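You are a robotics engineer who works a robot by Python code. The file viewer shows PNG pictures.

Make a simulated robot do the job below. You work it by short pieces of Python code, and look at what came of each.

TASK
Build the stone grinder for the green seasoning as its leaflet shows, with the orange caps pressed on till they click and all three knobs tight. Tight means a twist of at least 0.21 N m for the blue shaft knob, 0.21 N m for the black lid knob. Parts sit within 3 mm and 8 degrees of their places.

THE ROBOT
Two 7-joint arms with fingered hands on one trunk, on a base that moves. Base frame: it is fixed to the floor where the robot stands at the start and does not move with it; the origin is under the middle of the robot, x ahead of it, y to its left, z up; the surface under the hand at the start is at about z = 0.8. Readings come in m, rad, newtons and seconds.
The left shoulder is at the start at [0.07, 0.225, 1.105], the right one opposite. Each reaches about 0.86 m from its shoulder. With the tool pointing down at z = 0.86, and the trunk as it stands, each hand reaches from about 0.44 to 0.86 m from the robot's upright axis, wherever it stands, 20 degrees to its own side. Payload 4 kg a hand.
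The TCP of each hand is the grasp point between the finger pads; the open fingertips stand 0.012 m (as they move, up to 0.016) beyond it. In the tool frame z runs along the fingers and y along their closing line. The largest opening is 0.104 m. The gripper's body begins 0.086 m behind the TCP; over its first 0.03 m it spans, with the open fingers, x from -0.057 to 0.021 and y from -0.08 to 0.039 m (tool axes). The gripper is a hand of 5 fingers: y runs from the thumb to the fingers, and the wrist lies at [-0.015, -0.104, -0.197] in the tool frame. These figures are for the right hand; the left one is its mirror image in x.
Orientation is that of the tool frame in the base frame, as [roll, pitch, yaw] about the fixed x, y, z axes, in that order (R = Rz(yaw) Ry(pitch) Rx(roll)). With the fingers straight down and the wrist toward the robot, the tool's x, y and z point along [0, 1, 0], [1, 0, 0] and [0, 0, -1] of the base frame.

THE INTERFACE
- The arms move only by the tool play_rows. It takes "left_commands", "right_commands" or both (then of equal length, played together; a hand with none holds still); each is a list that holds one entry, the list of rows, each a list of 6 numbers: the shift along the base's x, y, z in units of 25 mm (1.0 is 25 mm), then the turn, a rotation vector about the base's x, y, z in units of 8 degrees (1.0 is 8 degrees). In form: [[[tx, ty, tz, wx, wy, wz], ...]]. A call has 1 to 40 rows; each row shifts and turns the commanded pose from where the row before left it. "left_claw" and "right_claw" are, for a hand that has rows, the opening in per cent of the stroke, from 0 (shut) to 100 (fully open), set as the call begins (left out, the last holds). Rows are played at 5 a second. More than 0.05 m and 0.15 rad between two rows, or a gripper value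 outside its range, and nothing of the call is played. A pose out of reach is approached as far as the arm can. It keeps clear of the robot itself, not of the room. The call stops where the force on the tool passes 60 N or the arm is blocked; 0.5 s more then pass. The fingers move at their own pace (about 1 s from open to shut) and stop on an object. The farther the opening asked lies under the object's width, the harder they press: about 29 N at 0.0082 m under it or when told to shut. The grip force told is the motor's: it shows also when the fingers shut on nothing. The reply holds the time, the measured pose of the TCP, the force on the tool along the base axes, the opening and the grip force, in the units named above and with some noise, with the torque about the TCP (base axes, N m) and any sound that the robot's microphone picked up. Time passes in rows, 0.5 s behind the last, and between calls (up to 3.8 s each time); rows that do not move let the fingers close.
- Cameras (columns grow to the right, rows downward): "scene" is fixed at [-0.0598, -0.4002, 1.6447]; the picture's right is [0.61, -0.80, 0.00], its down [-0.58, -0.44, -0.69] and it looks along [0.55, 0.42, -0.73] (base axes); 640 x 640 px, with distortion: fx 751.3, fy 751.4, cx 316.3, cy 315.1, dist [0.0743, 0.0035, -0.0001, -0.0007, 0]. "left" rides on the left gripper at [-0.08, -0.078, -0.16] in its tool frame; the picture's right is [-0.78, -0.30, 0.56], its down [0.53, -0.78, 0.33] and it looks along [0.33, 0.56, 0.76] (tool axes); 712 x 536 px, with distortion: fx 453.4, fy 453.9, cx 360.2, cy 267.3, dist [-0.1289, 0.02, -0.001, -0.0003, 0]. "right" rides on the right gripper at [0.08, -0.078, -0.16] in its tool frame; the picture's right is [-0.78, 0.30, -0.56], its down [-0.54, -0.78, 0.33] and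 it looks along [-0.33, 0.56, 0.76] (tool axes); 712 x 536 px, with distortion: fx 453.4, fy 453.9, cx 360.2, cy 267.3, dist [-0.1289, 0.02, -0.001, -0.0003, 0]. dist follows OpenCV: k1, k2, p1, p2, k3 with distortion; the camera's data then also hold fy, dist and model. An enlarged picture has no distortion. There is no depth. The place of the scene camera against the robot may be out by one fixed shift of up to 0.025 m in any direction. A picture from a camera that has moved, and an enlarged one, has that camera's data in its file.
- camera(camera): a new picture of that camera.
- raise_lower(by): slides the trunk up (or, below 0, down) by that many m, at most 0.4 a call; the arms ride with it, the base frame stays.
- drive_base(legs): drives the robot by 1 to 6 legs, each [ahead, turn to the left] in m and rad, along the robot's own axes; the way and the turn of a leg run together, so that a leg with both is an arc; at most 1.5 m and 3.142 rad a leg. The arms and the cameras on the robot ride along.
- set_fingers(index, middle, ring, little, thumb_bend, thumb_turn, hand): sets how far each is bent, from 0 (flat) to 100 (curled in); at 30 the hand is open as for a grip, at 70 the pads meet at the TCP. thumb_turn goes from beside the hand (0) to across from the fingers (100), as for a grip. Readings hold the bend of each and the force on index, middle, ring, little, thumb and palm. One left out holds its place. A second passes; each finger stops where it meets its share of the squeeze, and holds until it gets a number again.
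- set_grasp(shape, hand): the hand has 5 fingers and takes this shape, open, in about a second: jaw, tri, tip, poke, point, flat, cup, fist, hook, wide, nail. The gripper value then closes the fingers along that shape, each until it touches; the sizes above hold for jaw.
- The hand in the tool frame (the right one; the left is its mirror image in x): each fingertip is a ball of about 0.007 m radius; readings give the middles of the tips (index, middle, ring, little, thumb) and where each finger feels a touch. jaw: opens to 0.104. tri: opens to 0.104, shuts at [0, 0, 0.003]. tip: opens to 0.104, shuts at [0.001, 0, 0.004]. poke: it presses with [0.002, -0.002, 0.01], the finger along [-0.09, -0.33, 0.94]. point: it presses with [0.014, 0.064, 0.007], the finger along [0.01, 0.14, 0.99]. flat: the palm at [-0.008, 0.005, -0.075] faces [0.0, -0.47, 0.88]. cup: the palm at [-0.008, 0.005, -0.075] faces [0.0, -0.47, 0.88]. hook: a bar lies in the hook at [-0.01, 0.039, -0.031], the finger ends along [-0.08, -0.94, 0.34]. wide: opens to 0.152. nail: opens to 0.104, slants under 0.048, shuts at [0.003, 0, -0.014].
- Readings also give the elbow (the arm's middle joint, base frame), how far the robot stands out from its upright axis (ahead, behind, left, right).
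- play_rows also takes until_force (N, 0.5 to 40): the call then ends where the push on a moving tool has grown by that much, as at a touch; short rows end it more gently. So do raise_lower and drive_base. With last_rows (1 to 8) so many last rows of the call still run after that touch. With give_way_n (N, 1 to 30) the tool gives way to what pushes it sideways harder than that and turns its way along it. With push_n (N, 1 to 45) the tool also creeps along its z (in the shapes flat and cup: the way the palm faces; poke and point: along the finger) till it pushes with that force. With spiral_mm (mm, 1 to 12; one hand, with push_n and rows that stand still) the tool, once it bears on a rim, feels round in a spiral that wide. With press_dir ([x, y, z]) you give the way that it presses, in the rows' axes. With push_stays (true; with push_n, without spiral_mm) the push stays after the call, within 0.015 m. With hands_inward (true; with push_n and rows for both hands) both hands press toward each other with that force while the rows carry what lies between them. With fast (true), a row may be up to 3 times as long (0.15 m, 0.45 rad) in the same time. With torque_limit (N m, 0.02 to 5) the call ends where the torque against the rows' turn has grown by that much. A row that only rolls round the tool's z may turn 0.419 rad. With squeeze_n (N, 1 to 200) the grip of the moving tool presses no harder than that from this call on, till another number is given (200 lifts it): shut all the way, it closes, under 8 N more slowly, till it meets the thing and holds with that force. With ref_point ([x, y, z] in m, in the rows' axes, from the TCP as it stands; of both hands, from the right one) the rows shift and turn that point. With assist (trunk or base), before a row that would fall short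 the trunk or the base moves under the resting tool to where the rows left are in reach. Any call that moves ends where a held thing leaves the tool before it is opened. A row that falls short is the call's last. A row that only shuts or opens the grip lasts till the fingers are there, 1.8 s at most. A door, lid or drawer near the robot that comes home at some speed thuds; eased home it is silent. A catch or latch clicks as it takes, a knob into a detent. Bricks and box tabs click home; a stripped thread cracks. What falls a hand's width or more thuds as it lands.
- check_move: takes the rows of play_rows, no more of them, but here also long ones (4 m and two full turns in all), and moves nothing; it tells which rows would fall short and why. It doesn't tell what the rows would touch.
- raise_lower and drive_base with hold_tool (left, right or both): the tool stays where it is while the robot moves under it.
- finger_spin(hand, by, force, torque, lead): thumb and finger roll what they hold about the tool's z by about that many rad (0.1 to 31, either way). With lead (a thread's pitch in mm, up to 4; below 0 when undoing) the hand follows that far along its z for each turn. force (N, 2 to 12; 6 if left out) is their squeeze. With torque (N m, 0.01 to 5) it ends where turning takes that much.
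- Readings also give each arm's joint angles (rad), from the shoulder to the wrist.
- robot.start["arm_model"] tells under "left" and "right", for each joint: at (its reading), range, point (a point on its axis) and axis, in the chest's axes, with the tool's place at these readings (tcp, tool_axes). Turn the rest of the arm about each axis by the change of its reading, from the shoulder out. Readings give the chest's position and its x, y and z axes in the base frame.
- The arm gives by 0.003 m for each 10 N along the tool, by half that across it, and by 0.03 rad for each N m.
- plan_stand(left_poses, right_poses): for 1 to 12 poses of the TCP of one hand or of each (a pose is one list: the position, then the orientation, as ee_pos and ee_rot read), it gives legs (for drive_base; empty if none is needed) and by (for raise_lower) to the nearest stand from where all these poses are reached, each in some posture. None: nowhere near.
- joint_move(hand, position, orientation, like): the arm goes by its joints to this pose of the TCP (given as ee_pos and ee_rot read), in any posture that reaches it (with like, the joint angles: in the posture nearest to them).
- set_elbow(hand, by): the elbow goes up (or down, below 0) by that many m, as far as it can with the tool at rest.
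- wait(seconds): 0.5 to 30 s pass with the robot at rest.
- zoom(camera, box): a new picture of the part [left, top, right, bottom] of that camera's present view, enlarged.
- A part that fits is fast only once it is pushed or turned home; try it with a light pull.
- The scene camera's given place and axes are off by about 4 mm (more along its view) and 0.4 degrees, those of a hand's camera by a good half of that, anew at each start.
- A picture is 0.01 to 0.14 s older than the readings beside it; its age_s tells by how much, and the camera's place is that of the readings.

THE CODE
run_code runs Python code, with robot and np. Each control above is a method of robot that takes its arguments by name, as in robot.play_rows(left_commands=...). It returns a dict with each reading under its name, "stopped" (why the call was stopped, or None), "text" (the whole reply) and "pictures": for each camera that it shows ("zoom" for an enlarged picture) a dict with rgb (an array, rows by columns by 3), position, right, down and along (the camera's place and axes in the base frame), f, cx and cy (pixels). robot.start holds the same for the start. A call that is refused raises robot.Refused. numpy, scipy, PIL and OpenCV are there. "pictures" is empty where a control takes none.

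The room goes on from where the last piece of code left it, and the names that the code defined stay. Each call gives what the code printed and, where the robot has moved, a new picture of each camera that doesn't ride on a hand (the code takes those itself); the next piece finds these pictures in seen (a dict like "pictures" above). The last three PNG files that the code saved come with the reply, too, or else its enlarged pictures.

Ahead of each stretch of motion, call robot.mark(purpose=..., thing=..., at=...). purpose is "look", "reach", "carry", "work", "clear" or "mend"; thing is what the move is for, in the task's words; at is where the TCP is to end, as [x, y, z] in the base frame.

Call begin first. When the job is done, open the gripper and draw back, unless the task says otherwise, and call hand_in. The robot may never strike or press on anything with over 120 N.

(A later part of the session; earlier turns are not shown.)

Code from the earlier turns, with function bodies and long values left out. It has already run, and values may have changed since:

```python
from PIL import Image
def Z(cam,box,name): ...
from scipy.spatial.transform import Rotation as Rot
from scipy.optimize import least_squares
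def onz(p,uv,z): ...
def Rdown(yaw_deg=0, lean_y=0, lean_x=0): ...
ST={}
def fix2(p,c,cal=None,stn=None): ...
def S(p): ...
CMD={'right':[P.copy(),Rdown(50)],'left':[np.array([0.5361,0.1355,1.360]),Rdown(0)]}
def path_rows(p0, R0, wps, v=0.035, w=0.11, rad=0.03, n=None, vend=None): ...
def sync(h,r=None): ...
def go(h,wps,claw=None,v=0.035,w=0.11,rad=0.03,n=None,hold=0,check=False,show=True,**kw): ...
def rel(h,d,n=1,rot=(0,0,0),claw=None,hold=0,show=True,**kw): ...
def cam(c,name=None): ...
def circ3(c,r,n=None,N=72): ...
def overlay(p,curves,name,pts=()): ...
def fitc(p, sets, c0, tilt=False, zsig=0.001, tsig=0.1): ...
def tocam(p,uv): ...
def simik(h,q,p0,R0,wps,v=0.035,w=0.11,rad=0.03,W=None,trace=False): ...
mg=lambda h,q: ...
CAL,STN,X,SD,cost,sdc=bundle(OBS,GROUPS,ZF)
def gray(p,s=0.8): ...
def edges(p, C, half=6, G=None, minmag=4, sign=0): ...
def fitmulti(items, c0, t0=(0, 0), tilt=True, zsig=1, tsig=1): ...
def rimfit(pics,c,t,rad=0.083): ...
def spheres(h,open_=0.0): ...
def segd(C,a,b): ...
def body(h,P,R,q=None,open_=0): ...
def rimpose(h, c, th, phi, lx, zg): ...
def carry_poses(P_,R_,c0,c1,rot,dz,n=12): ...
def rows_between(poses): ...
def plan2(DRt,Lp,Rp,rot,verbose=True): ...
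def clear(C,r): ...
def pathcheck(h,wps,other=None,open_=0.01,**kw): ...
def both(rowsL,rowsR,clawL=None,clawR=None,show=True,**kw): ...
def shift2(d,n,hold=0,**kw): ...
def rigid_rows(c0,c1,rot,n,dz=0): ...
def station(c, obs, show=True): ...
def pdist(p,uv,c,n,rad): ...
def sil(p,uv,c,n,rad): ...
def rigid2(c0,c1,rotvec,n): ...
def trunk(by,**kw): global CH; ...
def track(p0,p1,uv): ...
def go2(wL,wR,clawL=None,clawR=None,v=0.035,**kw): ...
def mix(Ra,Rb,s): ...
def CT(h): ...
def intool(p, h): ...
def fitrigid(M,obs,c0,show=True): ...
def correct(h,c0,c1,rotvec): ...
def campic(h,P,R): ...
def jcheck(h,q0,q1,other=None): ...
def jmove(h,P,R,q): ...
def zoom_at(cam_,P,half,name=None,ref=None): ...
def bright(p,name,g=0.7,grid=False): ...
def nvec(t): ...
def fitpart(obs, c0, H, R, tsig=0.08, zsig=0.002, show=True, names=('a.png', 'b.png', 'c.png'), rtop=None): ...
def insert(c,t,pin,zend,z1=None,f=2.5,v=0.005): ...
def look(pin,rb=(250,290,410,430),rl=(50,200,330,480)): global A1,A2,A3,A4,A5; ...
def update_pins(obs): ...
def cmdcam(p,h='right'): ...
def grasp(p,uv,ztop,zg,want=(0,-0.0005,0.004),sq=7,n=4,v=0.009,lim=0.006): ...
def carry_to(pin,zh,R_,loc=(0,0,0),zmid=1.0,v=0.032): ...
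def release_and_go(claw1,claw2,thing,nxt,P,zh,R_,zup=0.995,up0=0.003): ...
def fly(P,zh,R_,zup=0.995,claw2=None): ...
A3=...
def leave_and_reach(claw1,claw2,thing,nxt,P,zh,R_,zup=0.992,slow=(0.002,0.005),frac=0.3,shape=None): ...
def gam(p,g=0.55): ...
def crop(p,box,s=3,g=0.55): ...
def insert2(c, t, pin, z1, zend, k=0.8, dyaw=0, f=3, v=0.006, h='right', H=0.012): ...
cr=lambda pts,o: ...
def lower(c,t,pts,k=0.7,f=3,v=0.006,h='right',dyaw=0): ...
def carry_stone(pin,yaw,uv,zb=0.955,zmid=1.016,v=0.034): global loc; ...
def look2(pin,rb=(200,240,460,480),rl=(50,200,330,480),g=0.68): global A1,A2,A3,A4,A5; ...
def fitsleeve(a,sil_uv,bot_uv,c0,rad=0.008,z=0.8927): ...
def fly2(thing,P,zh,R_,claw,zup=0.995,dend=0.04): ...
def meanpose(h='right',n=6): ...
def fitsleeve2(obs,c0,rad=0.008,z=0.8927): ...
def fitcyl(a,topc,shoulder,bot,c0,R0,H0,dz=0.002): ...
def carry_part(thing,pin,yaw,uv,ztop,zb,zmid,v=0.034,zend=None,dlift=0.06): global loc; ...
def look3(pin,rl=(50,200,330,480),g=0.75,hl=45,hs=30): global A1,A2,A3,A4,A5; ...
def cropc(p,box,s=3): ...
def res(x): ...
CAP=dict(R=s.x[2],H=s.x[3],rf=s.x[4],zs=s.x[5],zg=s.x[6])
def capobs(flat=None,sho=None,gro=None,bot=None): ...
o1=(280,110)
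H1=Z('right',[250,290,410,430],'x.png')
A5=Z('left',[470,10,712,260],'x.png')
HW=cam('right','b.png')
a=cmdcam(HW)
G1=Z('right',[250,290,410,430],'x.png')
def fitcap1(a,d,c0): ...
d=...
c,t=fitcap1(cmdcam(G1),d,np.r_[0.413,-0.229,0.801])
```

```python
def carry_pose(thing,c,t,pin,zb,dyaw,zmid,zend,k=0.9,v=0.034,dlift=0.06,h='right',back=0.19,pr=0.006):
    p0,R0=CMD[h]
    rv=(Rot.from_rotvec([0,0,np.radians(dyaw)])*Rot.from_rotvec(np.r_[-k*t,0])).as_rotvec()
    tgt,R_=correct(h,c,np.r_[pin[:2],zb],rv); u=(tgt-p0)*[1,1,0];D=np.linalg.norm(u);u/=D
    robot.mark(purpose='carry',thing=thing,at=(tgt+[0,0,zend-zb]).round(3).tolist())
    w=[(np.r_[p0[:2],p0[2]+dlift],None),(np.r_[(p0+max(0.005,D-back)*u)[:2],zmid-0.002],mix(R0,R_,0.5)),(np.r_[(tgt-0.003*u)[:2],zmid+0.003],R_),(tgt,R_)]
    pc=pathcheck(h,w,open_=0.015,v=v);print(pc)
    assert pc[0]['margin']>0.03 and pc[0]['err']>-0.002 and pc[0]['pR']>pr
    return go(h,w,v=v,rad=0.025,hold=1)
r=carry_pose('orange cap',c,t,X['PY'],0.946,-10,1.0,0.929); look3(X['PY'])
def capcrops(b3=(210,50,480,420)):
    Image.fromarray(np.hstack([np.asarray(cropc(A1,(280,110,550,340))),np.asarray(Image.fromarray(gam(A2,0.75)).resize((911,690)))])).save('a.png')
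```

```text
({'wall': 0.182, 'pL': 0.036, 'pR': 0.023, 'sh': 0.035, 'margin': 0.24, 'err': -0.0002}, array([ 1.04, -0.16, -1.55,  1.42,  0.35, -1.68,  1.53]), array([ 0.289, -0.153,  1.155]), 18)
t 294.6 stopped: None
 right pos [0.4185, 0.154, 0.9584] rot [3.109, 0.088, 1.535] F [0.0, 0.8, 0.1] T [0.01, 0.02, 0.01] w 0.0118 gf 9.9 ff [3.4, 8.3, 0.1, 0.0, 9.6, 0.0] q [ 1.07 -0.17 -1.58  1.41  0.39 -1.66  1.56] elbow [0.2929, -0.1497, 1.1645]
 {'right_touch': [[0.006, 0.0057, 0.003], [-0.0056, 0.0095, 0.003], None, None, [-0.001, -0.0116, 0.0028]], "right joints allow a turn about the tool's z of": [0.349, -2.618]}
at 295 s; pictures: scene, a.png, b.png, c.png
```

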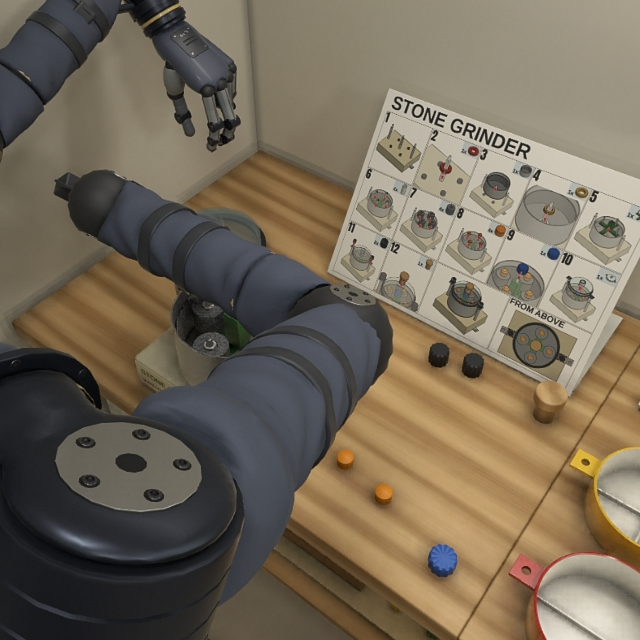

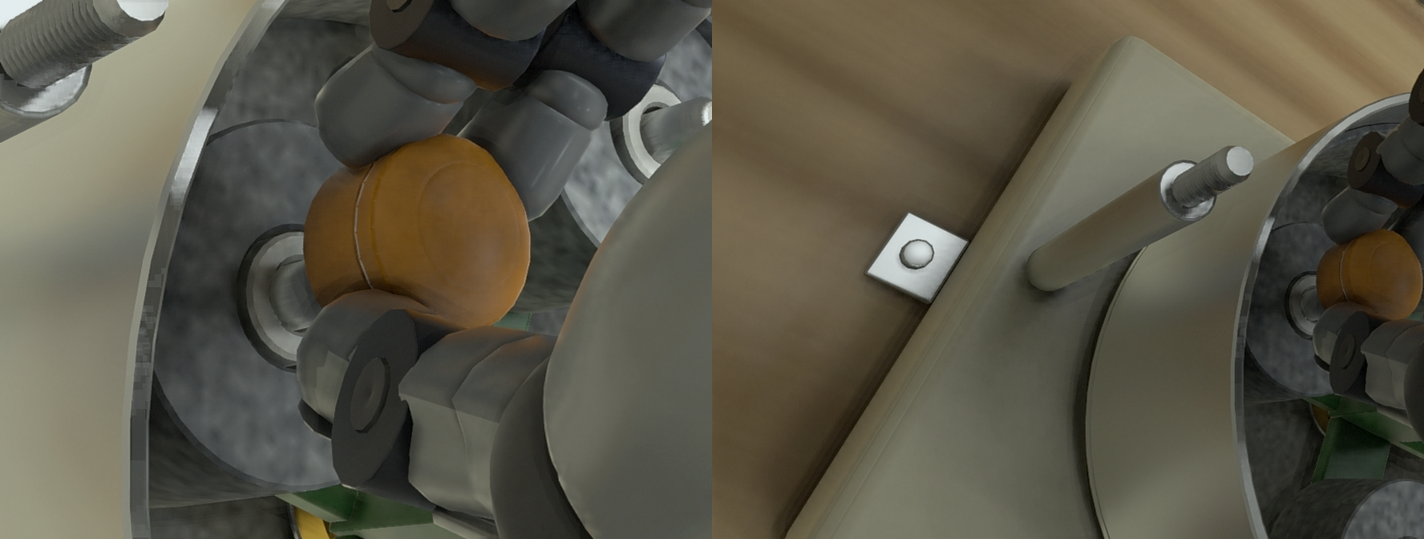

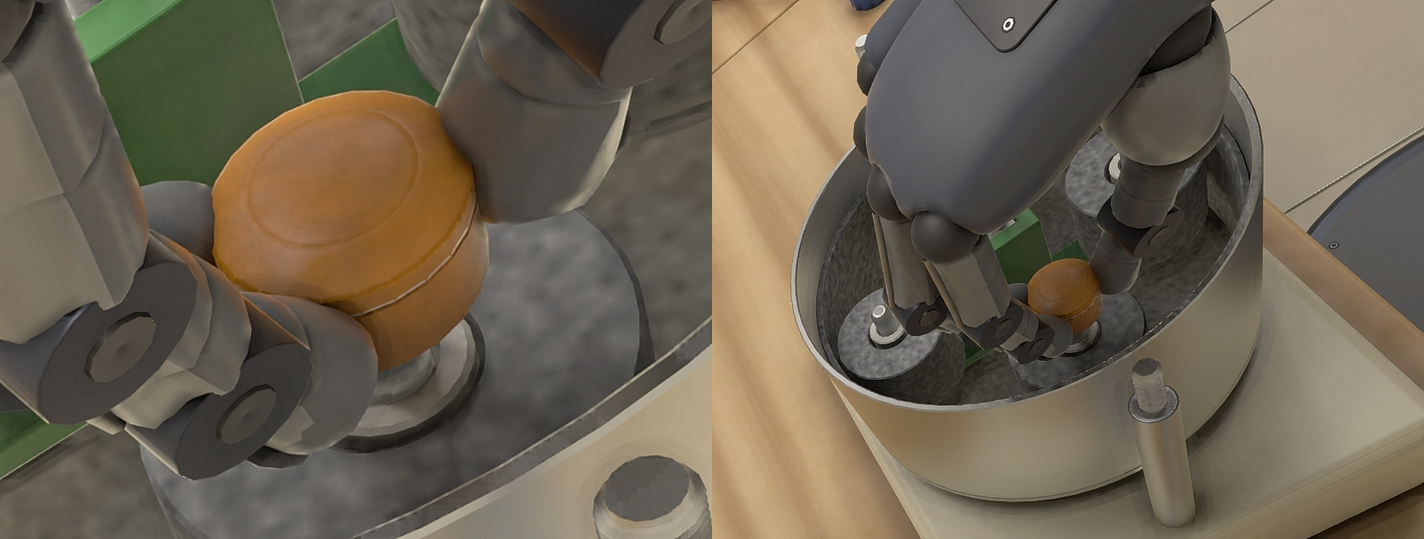

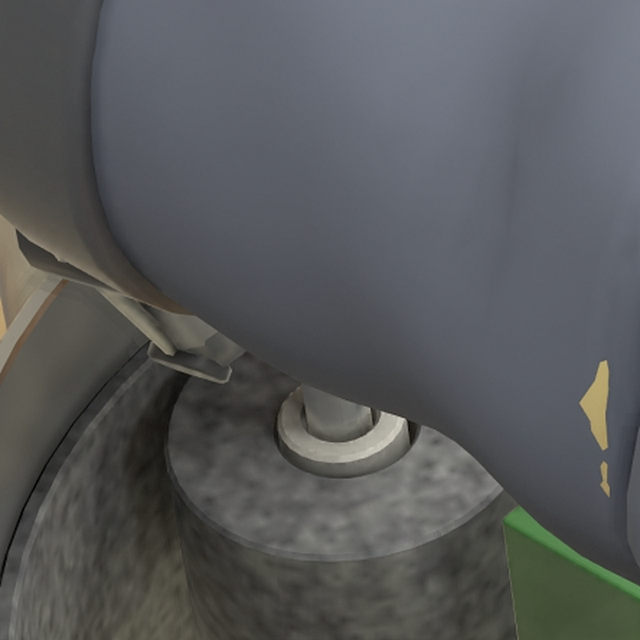

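```python
cropc(A1,(230,110,550,380)).save('a.png');cropc(A3,(200,80,500,460)).save('b.png')
```

```text
at 295 s; pictures: a.png, b.png
```

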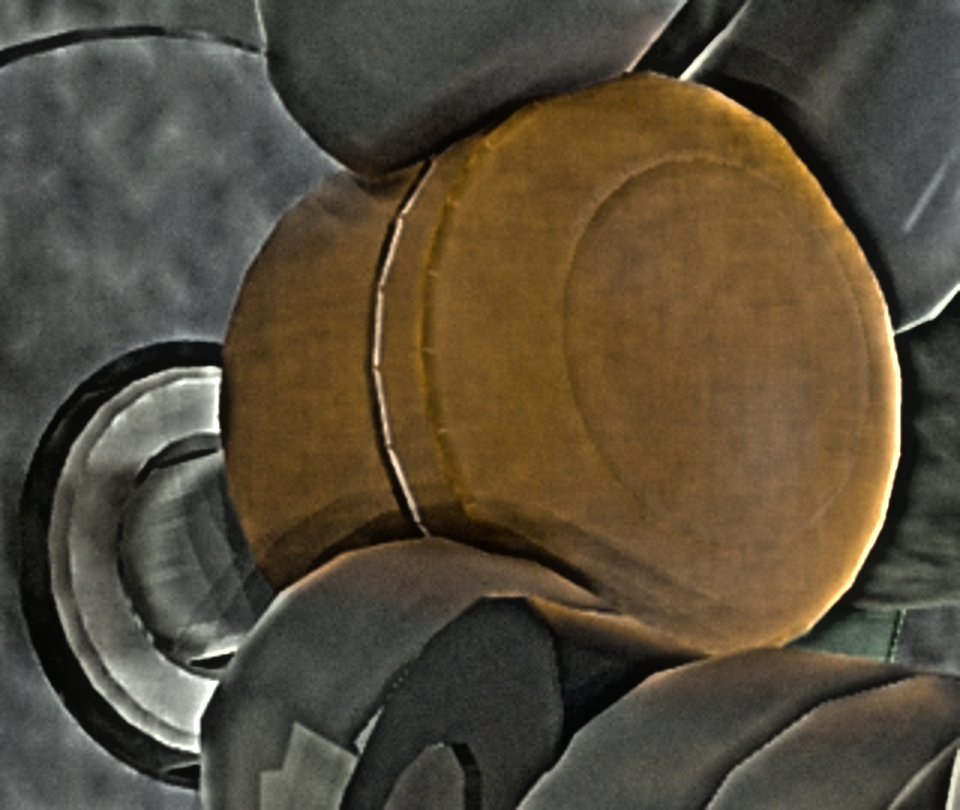

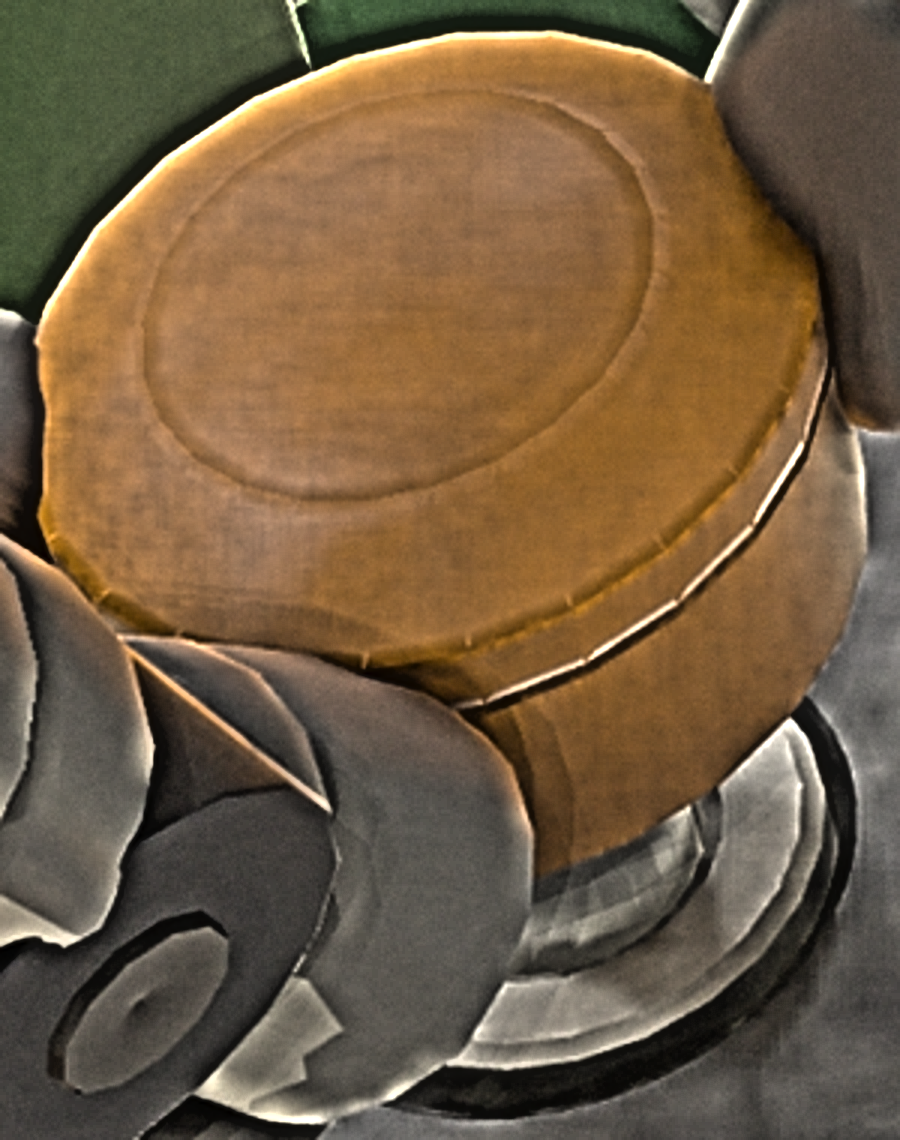

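```python
o1=(230,110);o3=(200,80)
lmL={'PX':(168,312),'postL':(434,368)}
c,t=fitpart([(A1,'R',dict(capobs(cr([(565,320),(600,200),(700,158),(800,205),(868,380),(820,515),(630,490)],o1),cr([(420,350),(445,200),(440,450),(465,505),(900,400),(870,250),(770,120),(860,575)],o1),cr([(376,360),(385,260),(415,185),(390,450),(418,520)],o1),cr([(220,410),(240,285),(295,205),(240,525)],o1)),cyl=('PY',0.004,cr([(170,464),(212,452),(215,655),(240,645)],o1)))),(A2,'R',{'lm':{'postL':(528,161)}}),(A5,'L',{'lm':lmL}),
  (A3,'L',dict(capobs(cr([(146,350),(220,185),(450,91),(620,150),(654,250),(560,420),(340,500),(190,455)],o3),cr([(815,320),(740,475),(570,610),(380,665),(100,600),(100,225),(290,80),(520,32),(660,55)],o3),cr([(803,450),(750,530),(675,605),(580,662),(490,698)],o3),cr([(865,530),(825,660),(700,800),(570,868)],o3)),lm={'postL':(647,488)})),
  (A4,'S',{'cyl':('PY',0.004,[(303,395),(306,420),(371,412)])})],np.r_[X['PY'][:2],0.946],CAP['H'],CAP['R'],tsig=0.3)
print(X['PY'])
overlay(fix2(A1,'R'),[circ3(c,CAP['R'],t,60),circ3(np.r_[X['PY'][:2],0.929],0.004,(0,0),40),circ3(X['PY'],0.004,(0,0),40)],'a.png');overlay(fix2(A3,'L'),[circ3(c,CAP['R'],t,60),circ3(np.r_[X['PY'][:2],0.929],0.004,(0,0),40),circ3(X['PY'],0.004,(0,0),40)],'b.png')
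```

```text
bottom [0.4176 0.1507 0.9478] tilt [-2.  -0.7] sd [0.14 0.17 0.29] [0.3 0.4]
  R top [0, 1, 0, -1, -1, 1, 0] | R bot_s [1, 1, 0, 0, -1, 1, 1, 1] | R bot_g [-1, -1, 0, -1, -1] | R bot [0, 1, -1, 1] | R cyl [0, 0, 0, -1] | R lm [0, 0] | L lm [1, -1, 0, -1] | L top [-2, 0, -1, 0, 0, 1, 1, 1] | L bot_s [1, 0, 0, -1, 0, 0, 0, 0, 1] | L bot_g [0, -1, -1, -2, -2] | L bot [-1, 0, 1, 1] | L lm [0, 0] | S cyl [-4, -3, 4]
[0.4163 0.1491 0.9394]
at 295 s; pictures: a.png, b.png
```

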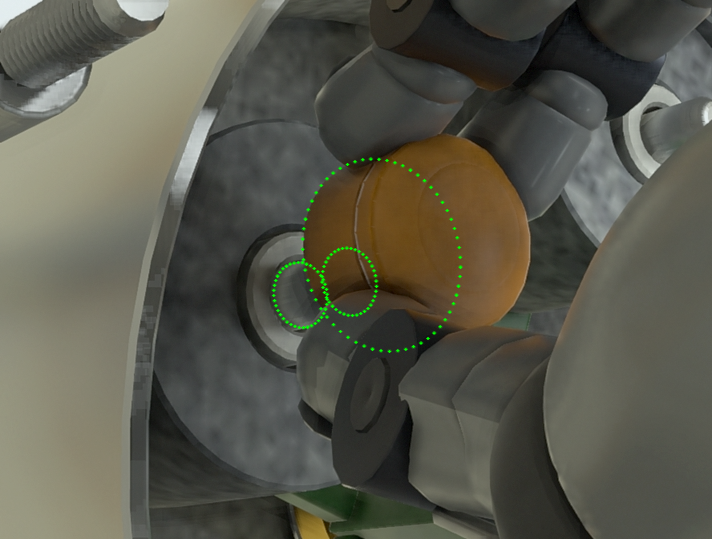

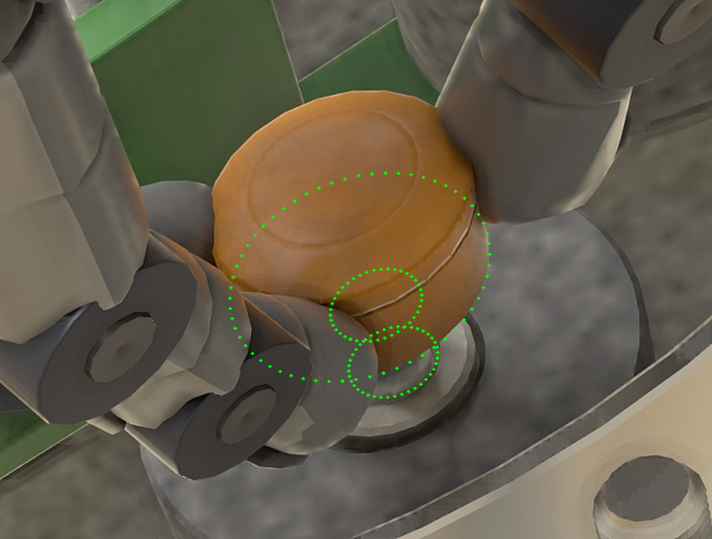

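```python
def seat_cap(c,t,pin):
    z0=ST['right_ee_pos'][2]; zc=CMD['right'][0][2]
    r=lower(c,t,[(pin[0],pin[1],0.9435),(pin[0],pin[1],0.9295)],k=1.0,f=4,v=0.004)
    zb=c[2]+r['right_ee_pos'][2]-z0; print('measured bottom',zb,r.get('heard'))
    if zb>0.934: print('not on'); return False
    robot.mark(purpose='work',thing='orange cap',at=(CMD['right'][0]-[0,0,0.002]).round(3).tolist())
    r=rel('right',[0,0,0],n=6,claw=0,squeeze_n=20,push_n=15,press_dir=[0,0,-1])
    return r.get('heard')
hd=seat_cap(c,t,X['PY']); print(hd); look3(X['PY'])
```

```text
t 296.4 stopped: None
 right pos [0.4161, 0.1514, 0.941] rot [3.116, 0.051, 1.535] F [0.0, -0.7, 1.1] T [-0.01, 0.0, 0.02] w 0.0119 gf 10.6 ff [3.6, 8.4, 0.0, 0.1, 9.5, 0.0] q [ 1.03 -0.14 -1.59  1.42  0.37 -1.61  1.58] elbow [0.2884, -0.1595, 1.1522]
 {'right_touch': [[0.0052, 0.0054, 0.0031], [-0.006, 0.0085, 0.0032], None, None, [-0.0009, -0.0126, 0.0025]], "right joints allow a turn about the tool's z of": [0.349, -2.618]}
part bottom now about 0.9295
measured bottom 0.9303904710297842 None
t 297.8 stopped: None
 right pos [0.4151, 0.1515, 0.937] rot [3.112, 0.046, 1.533] F [-2.3, -1.5, 16.1] T [-0.05, 0.04, -0.01] w 0.0113 gf 19.9 ff [11.7, 16.0, 0.1, 0.0, 22.3, 0.0] q [ 1.02 -0.14 -1.59  1.4   0.35 -1.6   1.58] elbow [0.2882, -0.1583, 1.1503]
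 {'right_mean force': [-0.89, -0.04, 10.28], 'right_touch': [[0.0056, 0.0057, 0.0037], [-0.008, 0.0069, 0.0062], None, None, [0.0008, -0.0108, 0.0028]], "right joints allow a turn about the tool's z of": [0.349, -2.443], 'heard': 'snap'}
snap
at 298 s; pictures: scene, a.png, b.png, c.png
```

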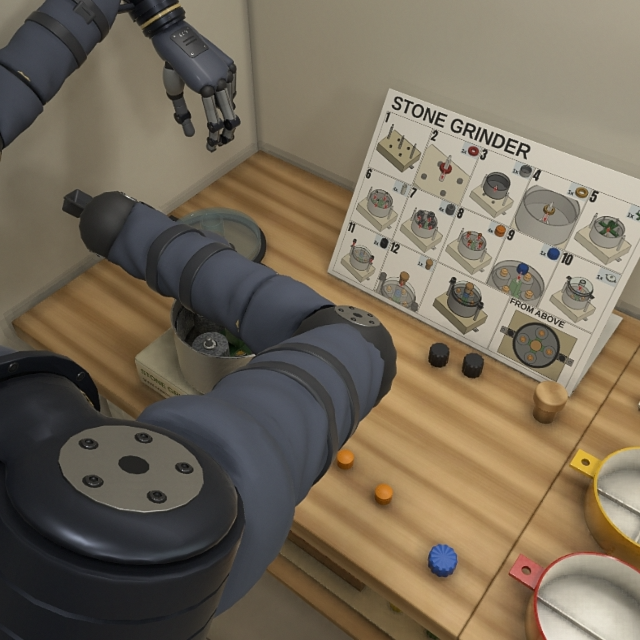

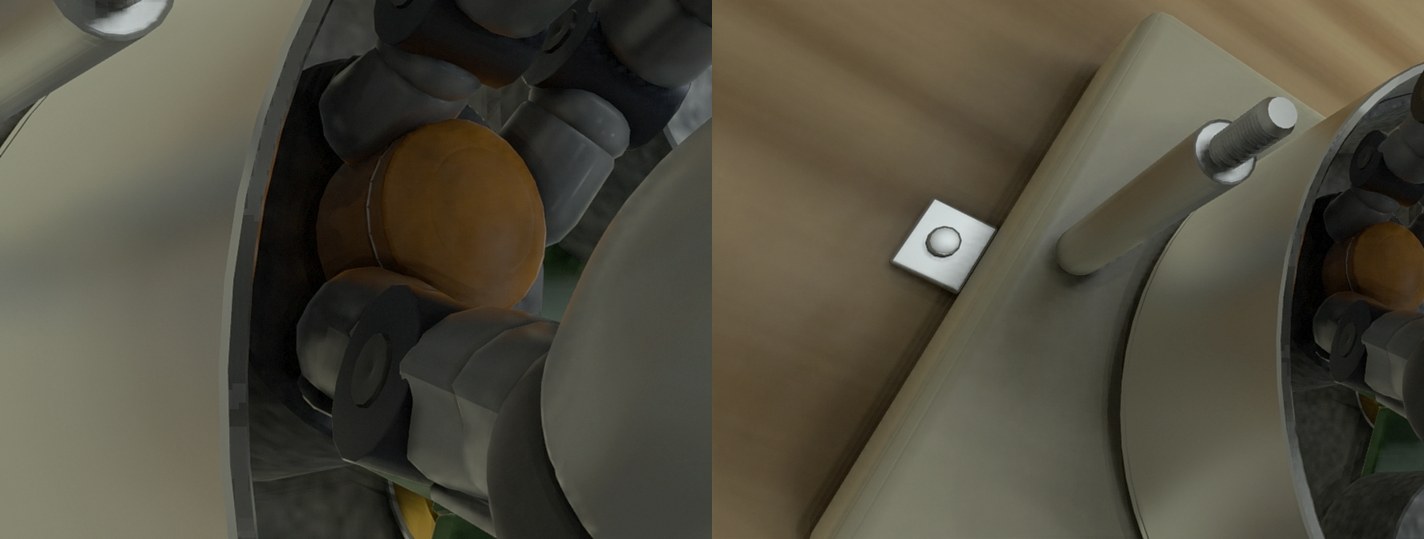

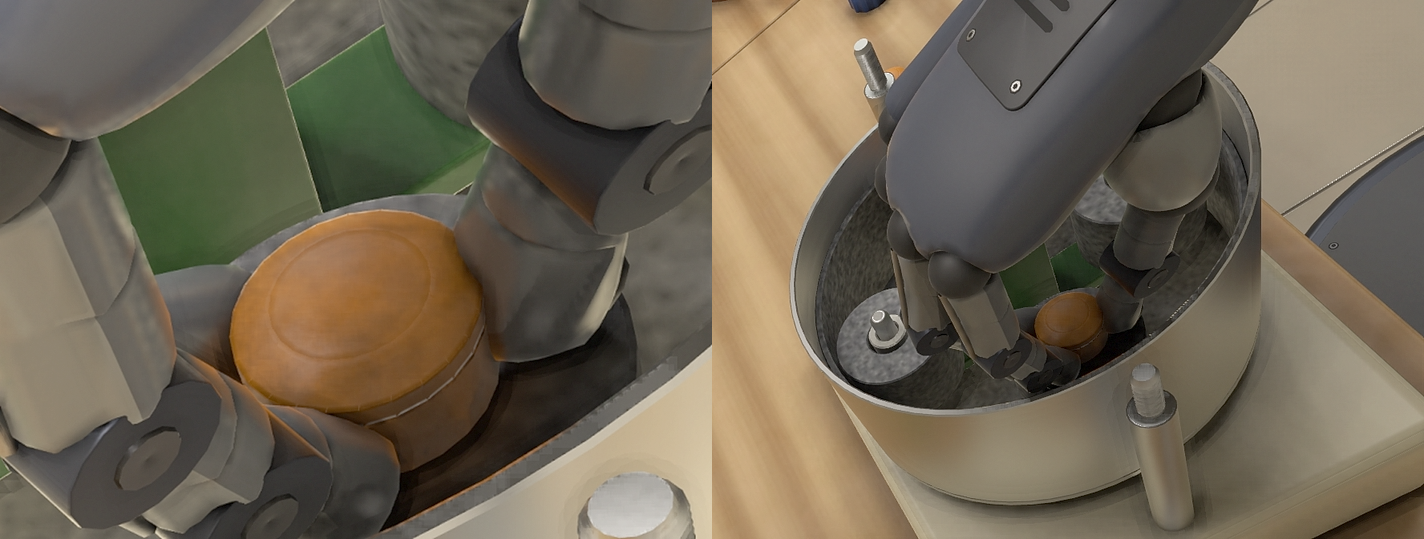

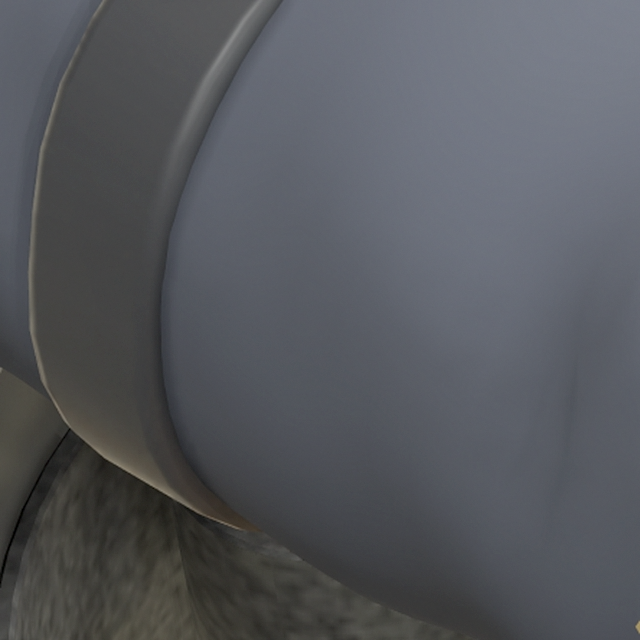

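```python
def pulltest(d=0.013):
    r=rel('right',[0,0,d],n=5,claw=0,squeeze_n=4,hold=2)
    CMD['right'][0]=np.array(ST['right_ee_pos'],float)+[0,0,0.001]
    return r
r=pulltest(); Z('left',[470,10,712,260],'a.png')
```

```text
t 299.6 stopped: None
 right pos [0.4181, 0.1516, 0.9407] rot [3.12, 0.051, 1.534] F [-0.5, -0.3, -3.1] T [0.02, -0.02, -0.05] w 0.0116 gf 4.1 ff [2.4, 5.6, 0.1, 0.1, 4.0, 0.0] q [ 1.03 -0.14 -1.58  1.42  0.36 -1.61  1.57] elbow [0.2879, -0.1601, 1.1507]
 {'right_mean force': [-0.12, 0.33, -3.48], 'right_touch': [[0.0052, 0.0073, 0.0036], [-0.0056, 0.0084, 0.0026], None, None, [-0.0012, -0.0119, 0.0022]], "right joints allow a turn about the tool's z of": [0.349, -2.618]}
at 300 s; pictures: scene, a.png
```

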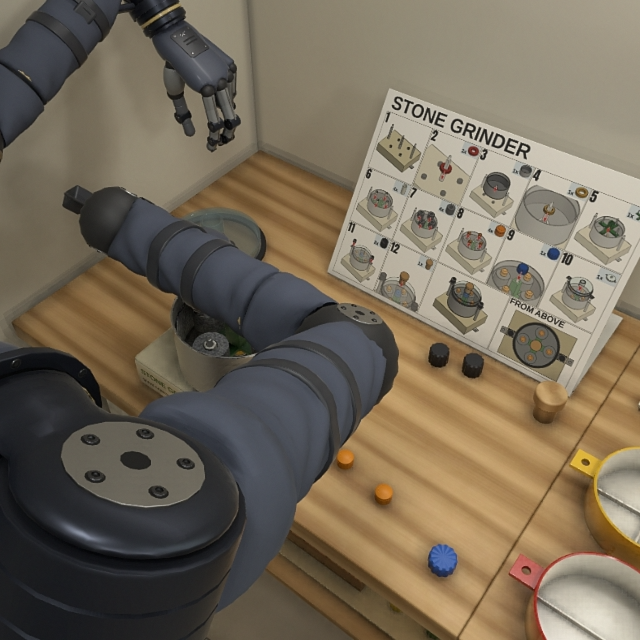

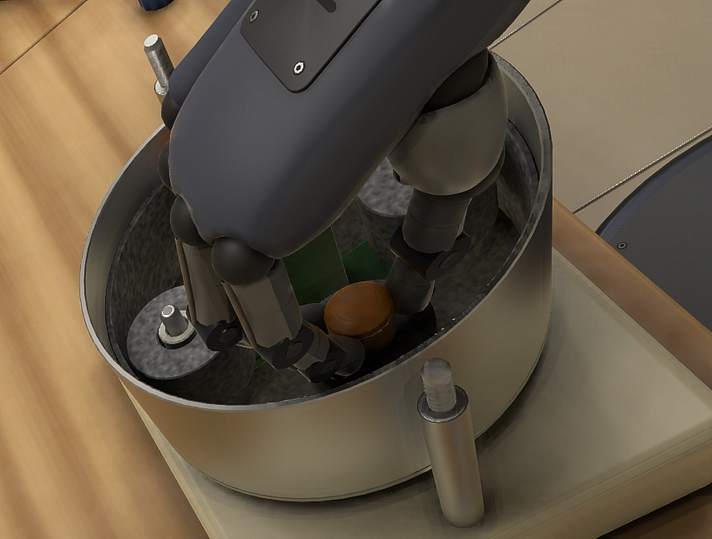

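```python
r=leave_and_reach(24,37,'orange cap','orange cap',np.array([0.382,-0.162,0.815]),0.840,Rdown(50),zup=0.995,slow=(0.001,0.004))
H1=Z('right',[250,290,410,430],'x.png'); A5=Z('left',[470,10,712,260],'x.png')
Image.fromarray(np.hstack([gam(H1,0.75),gam(A5,0.75)])).save('a.png'); HW=cam('right','b.png'); cropc(H1,(150,150,420,410)).save('c.png')
```

```text
({'wall': 0.187, 'pL': 0.043, 'pR': 0.039, 'sh': 0.043, 'margin': 0.26, 'err': -0.0006}, array([ 0.97,  0.93, -1.73,  1.82,  0.73, -0.45,  0.41]), array([ 0.184, -0.478,  1.195]), 17)
t 301.7 stopped: None
 right pos [0.411, 0.1063, 1.0001] rot [3.123, 0.043, 1.766] F [-0.2, 0.8, 0.3] T [0.03, -0.03, -0.01] w 0.0252 gf 0.1 ff [0.0, 0.0, 0.1, 0.0, 0.0, 0.0] q [ 1.12  0.08 -1.52  1.75  0.47 -1.6   1.39] elbow [0.3083, -0.2294, 1.1773]
 {"right joints allow a turn about the tool's z of": [1.396, -2.967]}
t 304.9 stopped: None
 right pos [0.3807, -0.1628, 0.8388] rot [-3.14, 0.001, 2.444] F [-0.3, 0.1, 0.7] T [-0.01, 0.01, -0.01] w 0.0380 gf 0.1 ff [0.0, 0.0, 0.0, 0.1, 0.0, 0.1] q [ 0.95  0.93 -1.72  1.82  0.73 -0.45  0.4 ] elbow [0.182, -0.4825, 1.1941]
 {"right joints allow a turn about the tool's z of": [2.094, -0.175]}
at 305 s; pictures: scene, a.png, b.png, c.png
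```

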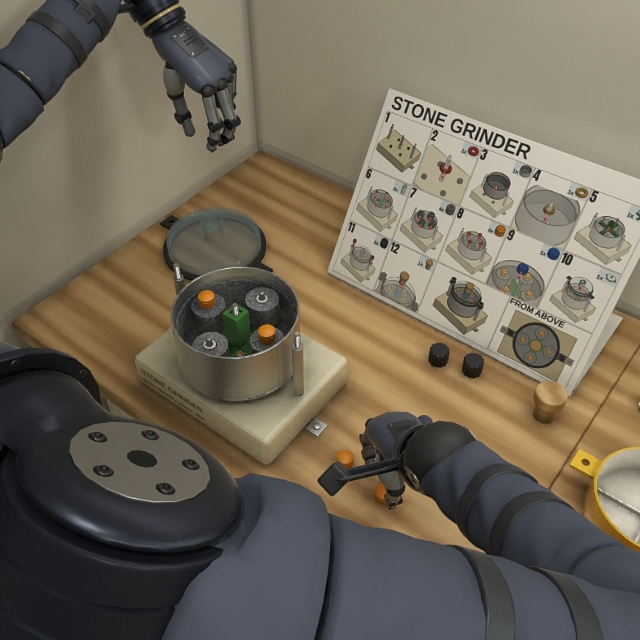

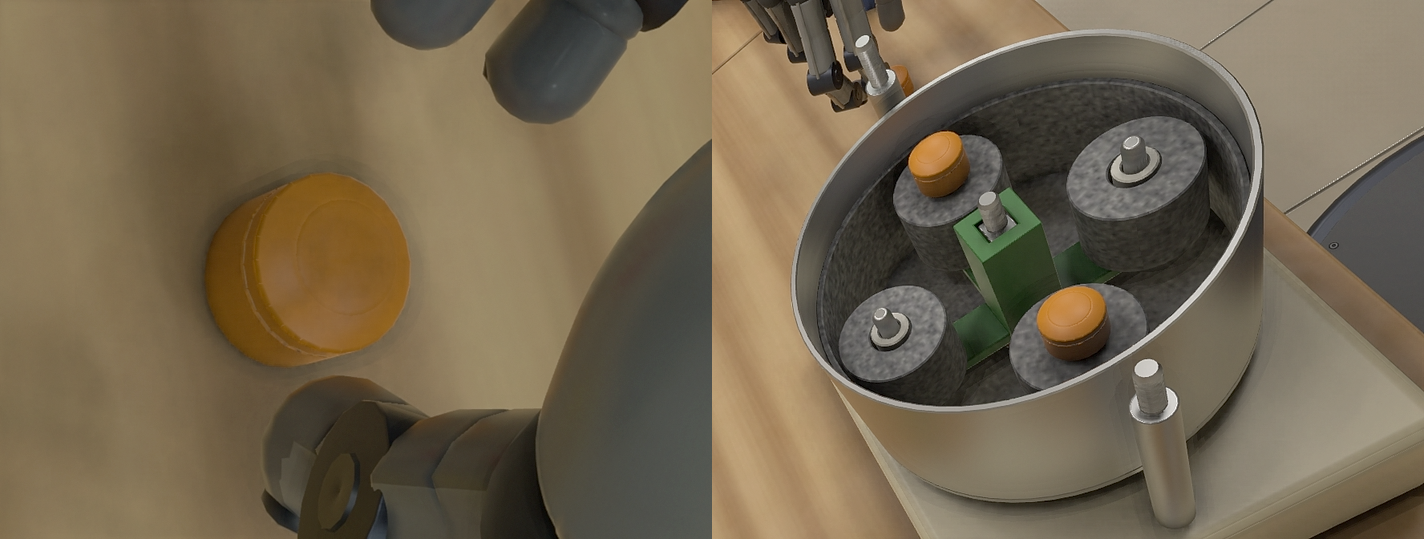

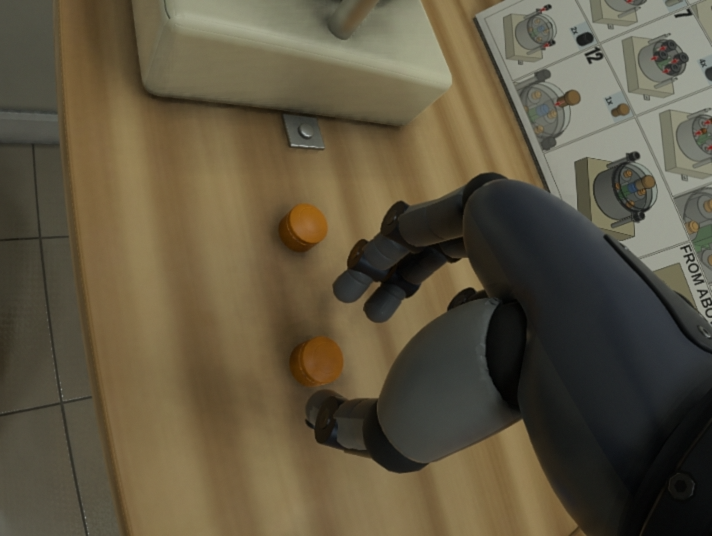

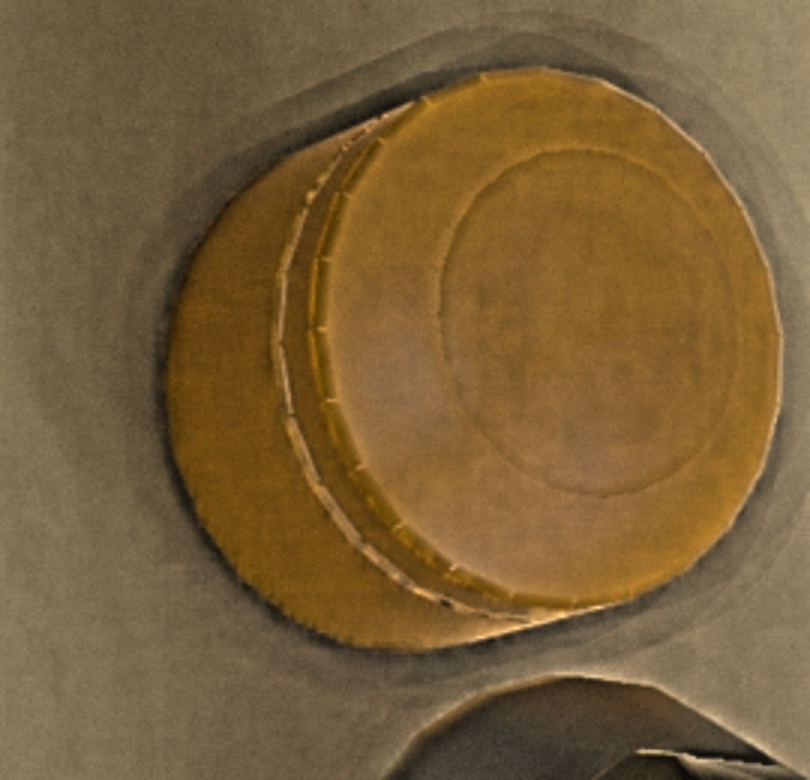

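```python
CMD['right'][0]=(CMD['right'][0]+np.array(ST['right_ee_pos'],float))/2
X['cap1']=onz(cmdcam(HW),(307,223),0.8168); print(X['cap1'])
r=grasp(H1,(346.7,257),0.8168,0.8127,want=(0.0009,0,0.004),sq=10,n=4)
G1=Z('right',[250,290,410,430],'x.png'); cropc(G1,(280,110,550,340)).save('a.png')
```

```text
[ 0.3922 -0.0965  0.8168]
thing at [ 0.3832 -0.1637  0.8168] shift [ 0.0025 -0.0019]
t 308.4 stopped: None
 right pos [0.3836, -0.1648, 0.8135] rot [-3.14, 0.001, 2.444] F [0.1, 1.0, 0.7] T [0.01, -0.03, -0.01] w 0.0135 gf 9.7 ff [5.2, 5.1, 0.1, 0.0, 9.7, 0.0] q [ 0.91  0.9  -1.72  1.74  0.71 -0.4   0.39] elbow [0.1848, -0.4711, 1.1793]
 {'right_mean force': [0.06, -0.1, -0.13], 'right_touch': [[0.0064, 0.0105, 0.0034], [-0.0056, 0.008, 0.0025], None, None, [0.0023, -0.0087, 0.0025]], "right joints allow a turn about the tool's z of": [2.618, -0.175]}
[[0.0085, 0.0157, 0.0038], [-0.0091, 0.0112, 0.0045], [-0.0251, -0.0071, -0.0621], [-0.036, -0.008, -0.0666], [0.0001, -0.0132, 0.0028]]
at 308 s; pictures: scene, x.png, a.png
```

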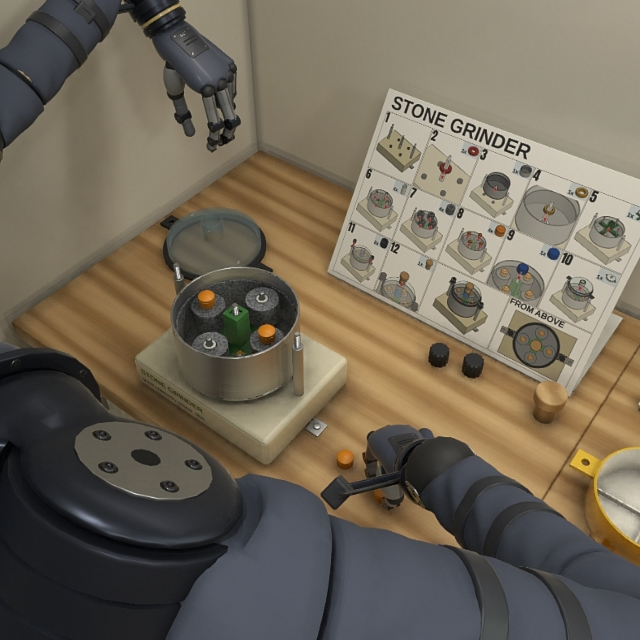

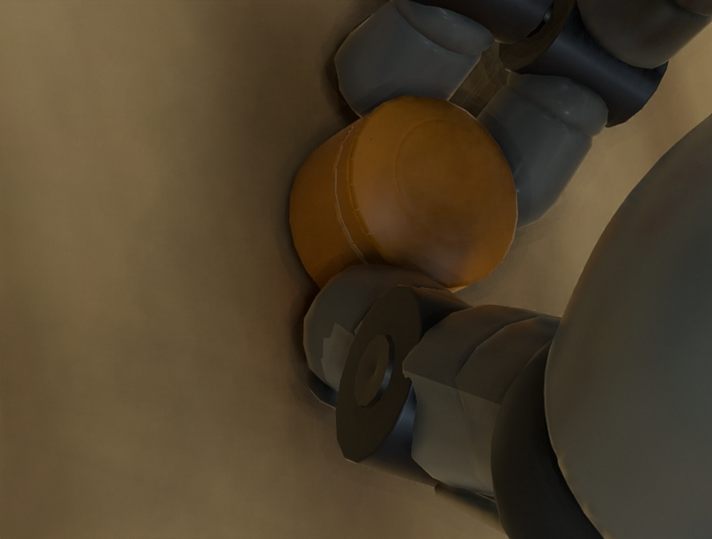

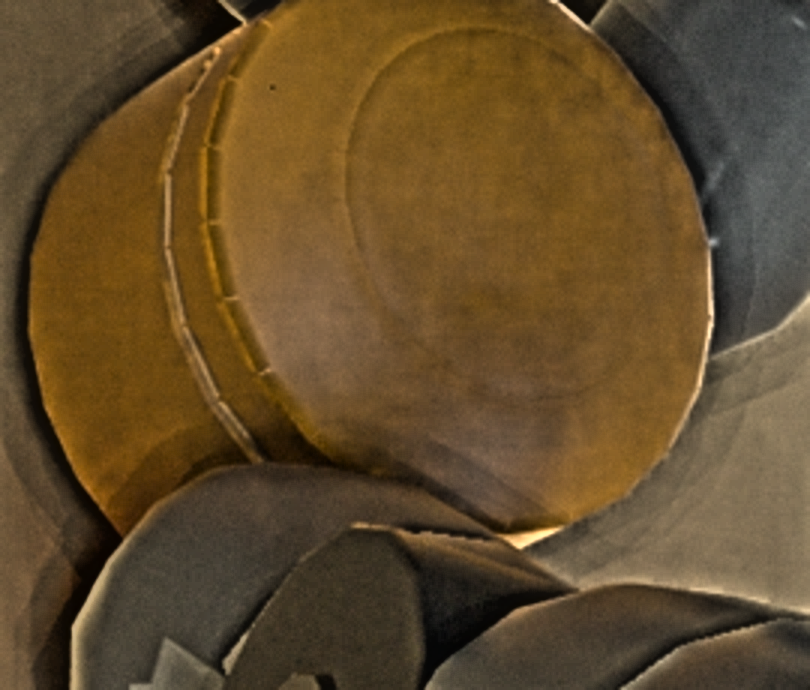

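```python
o1=(280,110)
CMD['right'][0]=(CMD['right'][0]+np.array(ST['right_ee_pos'],float))/2
d=capobs(cr([(346,180),(380,70),(470,27),(560,50),(540,398),(400,320)],o1),cr([(203,190),(228,80),(220,300),(265,385),(712,290),(680,150),(610,45),(660,465)],o1),cr([(166,220),(178,120),(180,330),(220,405),(252,452)],o1),cr([(30,300),(50,190),(110,110),(50,420),(100,510)],o1))
c,t=fitcap1(cmdcam(G1),d,np.r_[0.383,-0.163,0.8]); print(CMD['right'][1].T@(c-CMD['right'][0]))
lmL={'MX':(420,142),'PX':(169,314),'shaft':(277,199),'postL':(434,368),'postR':(152,41)}
update_pins([(A5,'L',lmL)])
assert np.abs(np.degrees(t)).max()<8
r=carry_pose('orange cap',c,t,X['MX'],0.946,28,0.995,0.929,k=0.8); look3(X['MX'])
cropc(A1,(230,80,550,380)).save('a.png')
```

```text
bottom [ 0.3832 -0.1635  0.8019] tilt [-5.2292  1.0228] [ 0.1  0.5 -0.1  0.3 -0.5 -0.8  0.7 -0.7  1.2  0.1 -0.2  0.1  0.5  1.1 -1.4 -0.2  0.7 -0.5  0.3 -0.3  0.5  0.3  0.4  0.5  1.9]
[0.0011 0.0005 0.0112]
cross turn 0.5 deg shift [0.0004 0.0004] res [-0.  -0.5  0.  -0.6 -0.9 -0.3  0.4  0.3 -0.   1.6]
({'wall': 0.323, 'pL': 0.091, 'pR': 0.041, 'sh': 0.044, 'margin': 0.46, 'err': -0.0003}, array([ 1.25,  0.36, -1.73,  1.75,  1.17, -0.66,  0.13]), array([ 0.309, -0.322,  1.215]), 15)
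t 311.8 stopped: None
 right pos [0.3656, 0.0958, 0.9581] rot [3.078, -0.043, 2.934] F [0.7, 0.3, 0.4] T [-0.04, -0.01, -0.05] w 0.0130 gf 10.6 ff [5.1, 5.3, 0.1, 0.1, 9.4, 0.0] q [ 1.27  0.35 -1.76  1.74  1.18 -0.64  0.14] elbow [0.3085, -0.3224, 1.2207]
 {'right_touch': [[0.006, 0.0105, 0.0023], [-0.0068, 0.0083, 0.0024], None, None, [0.001, -0.0094, 0.0018]], "right joints allow a turn about the tool's z of": [2.793, -2.967]}
at 312 s; pictures: scene, b.png, c.png, a.png
```

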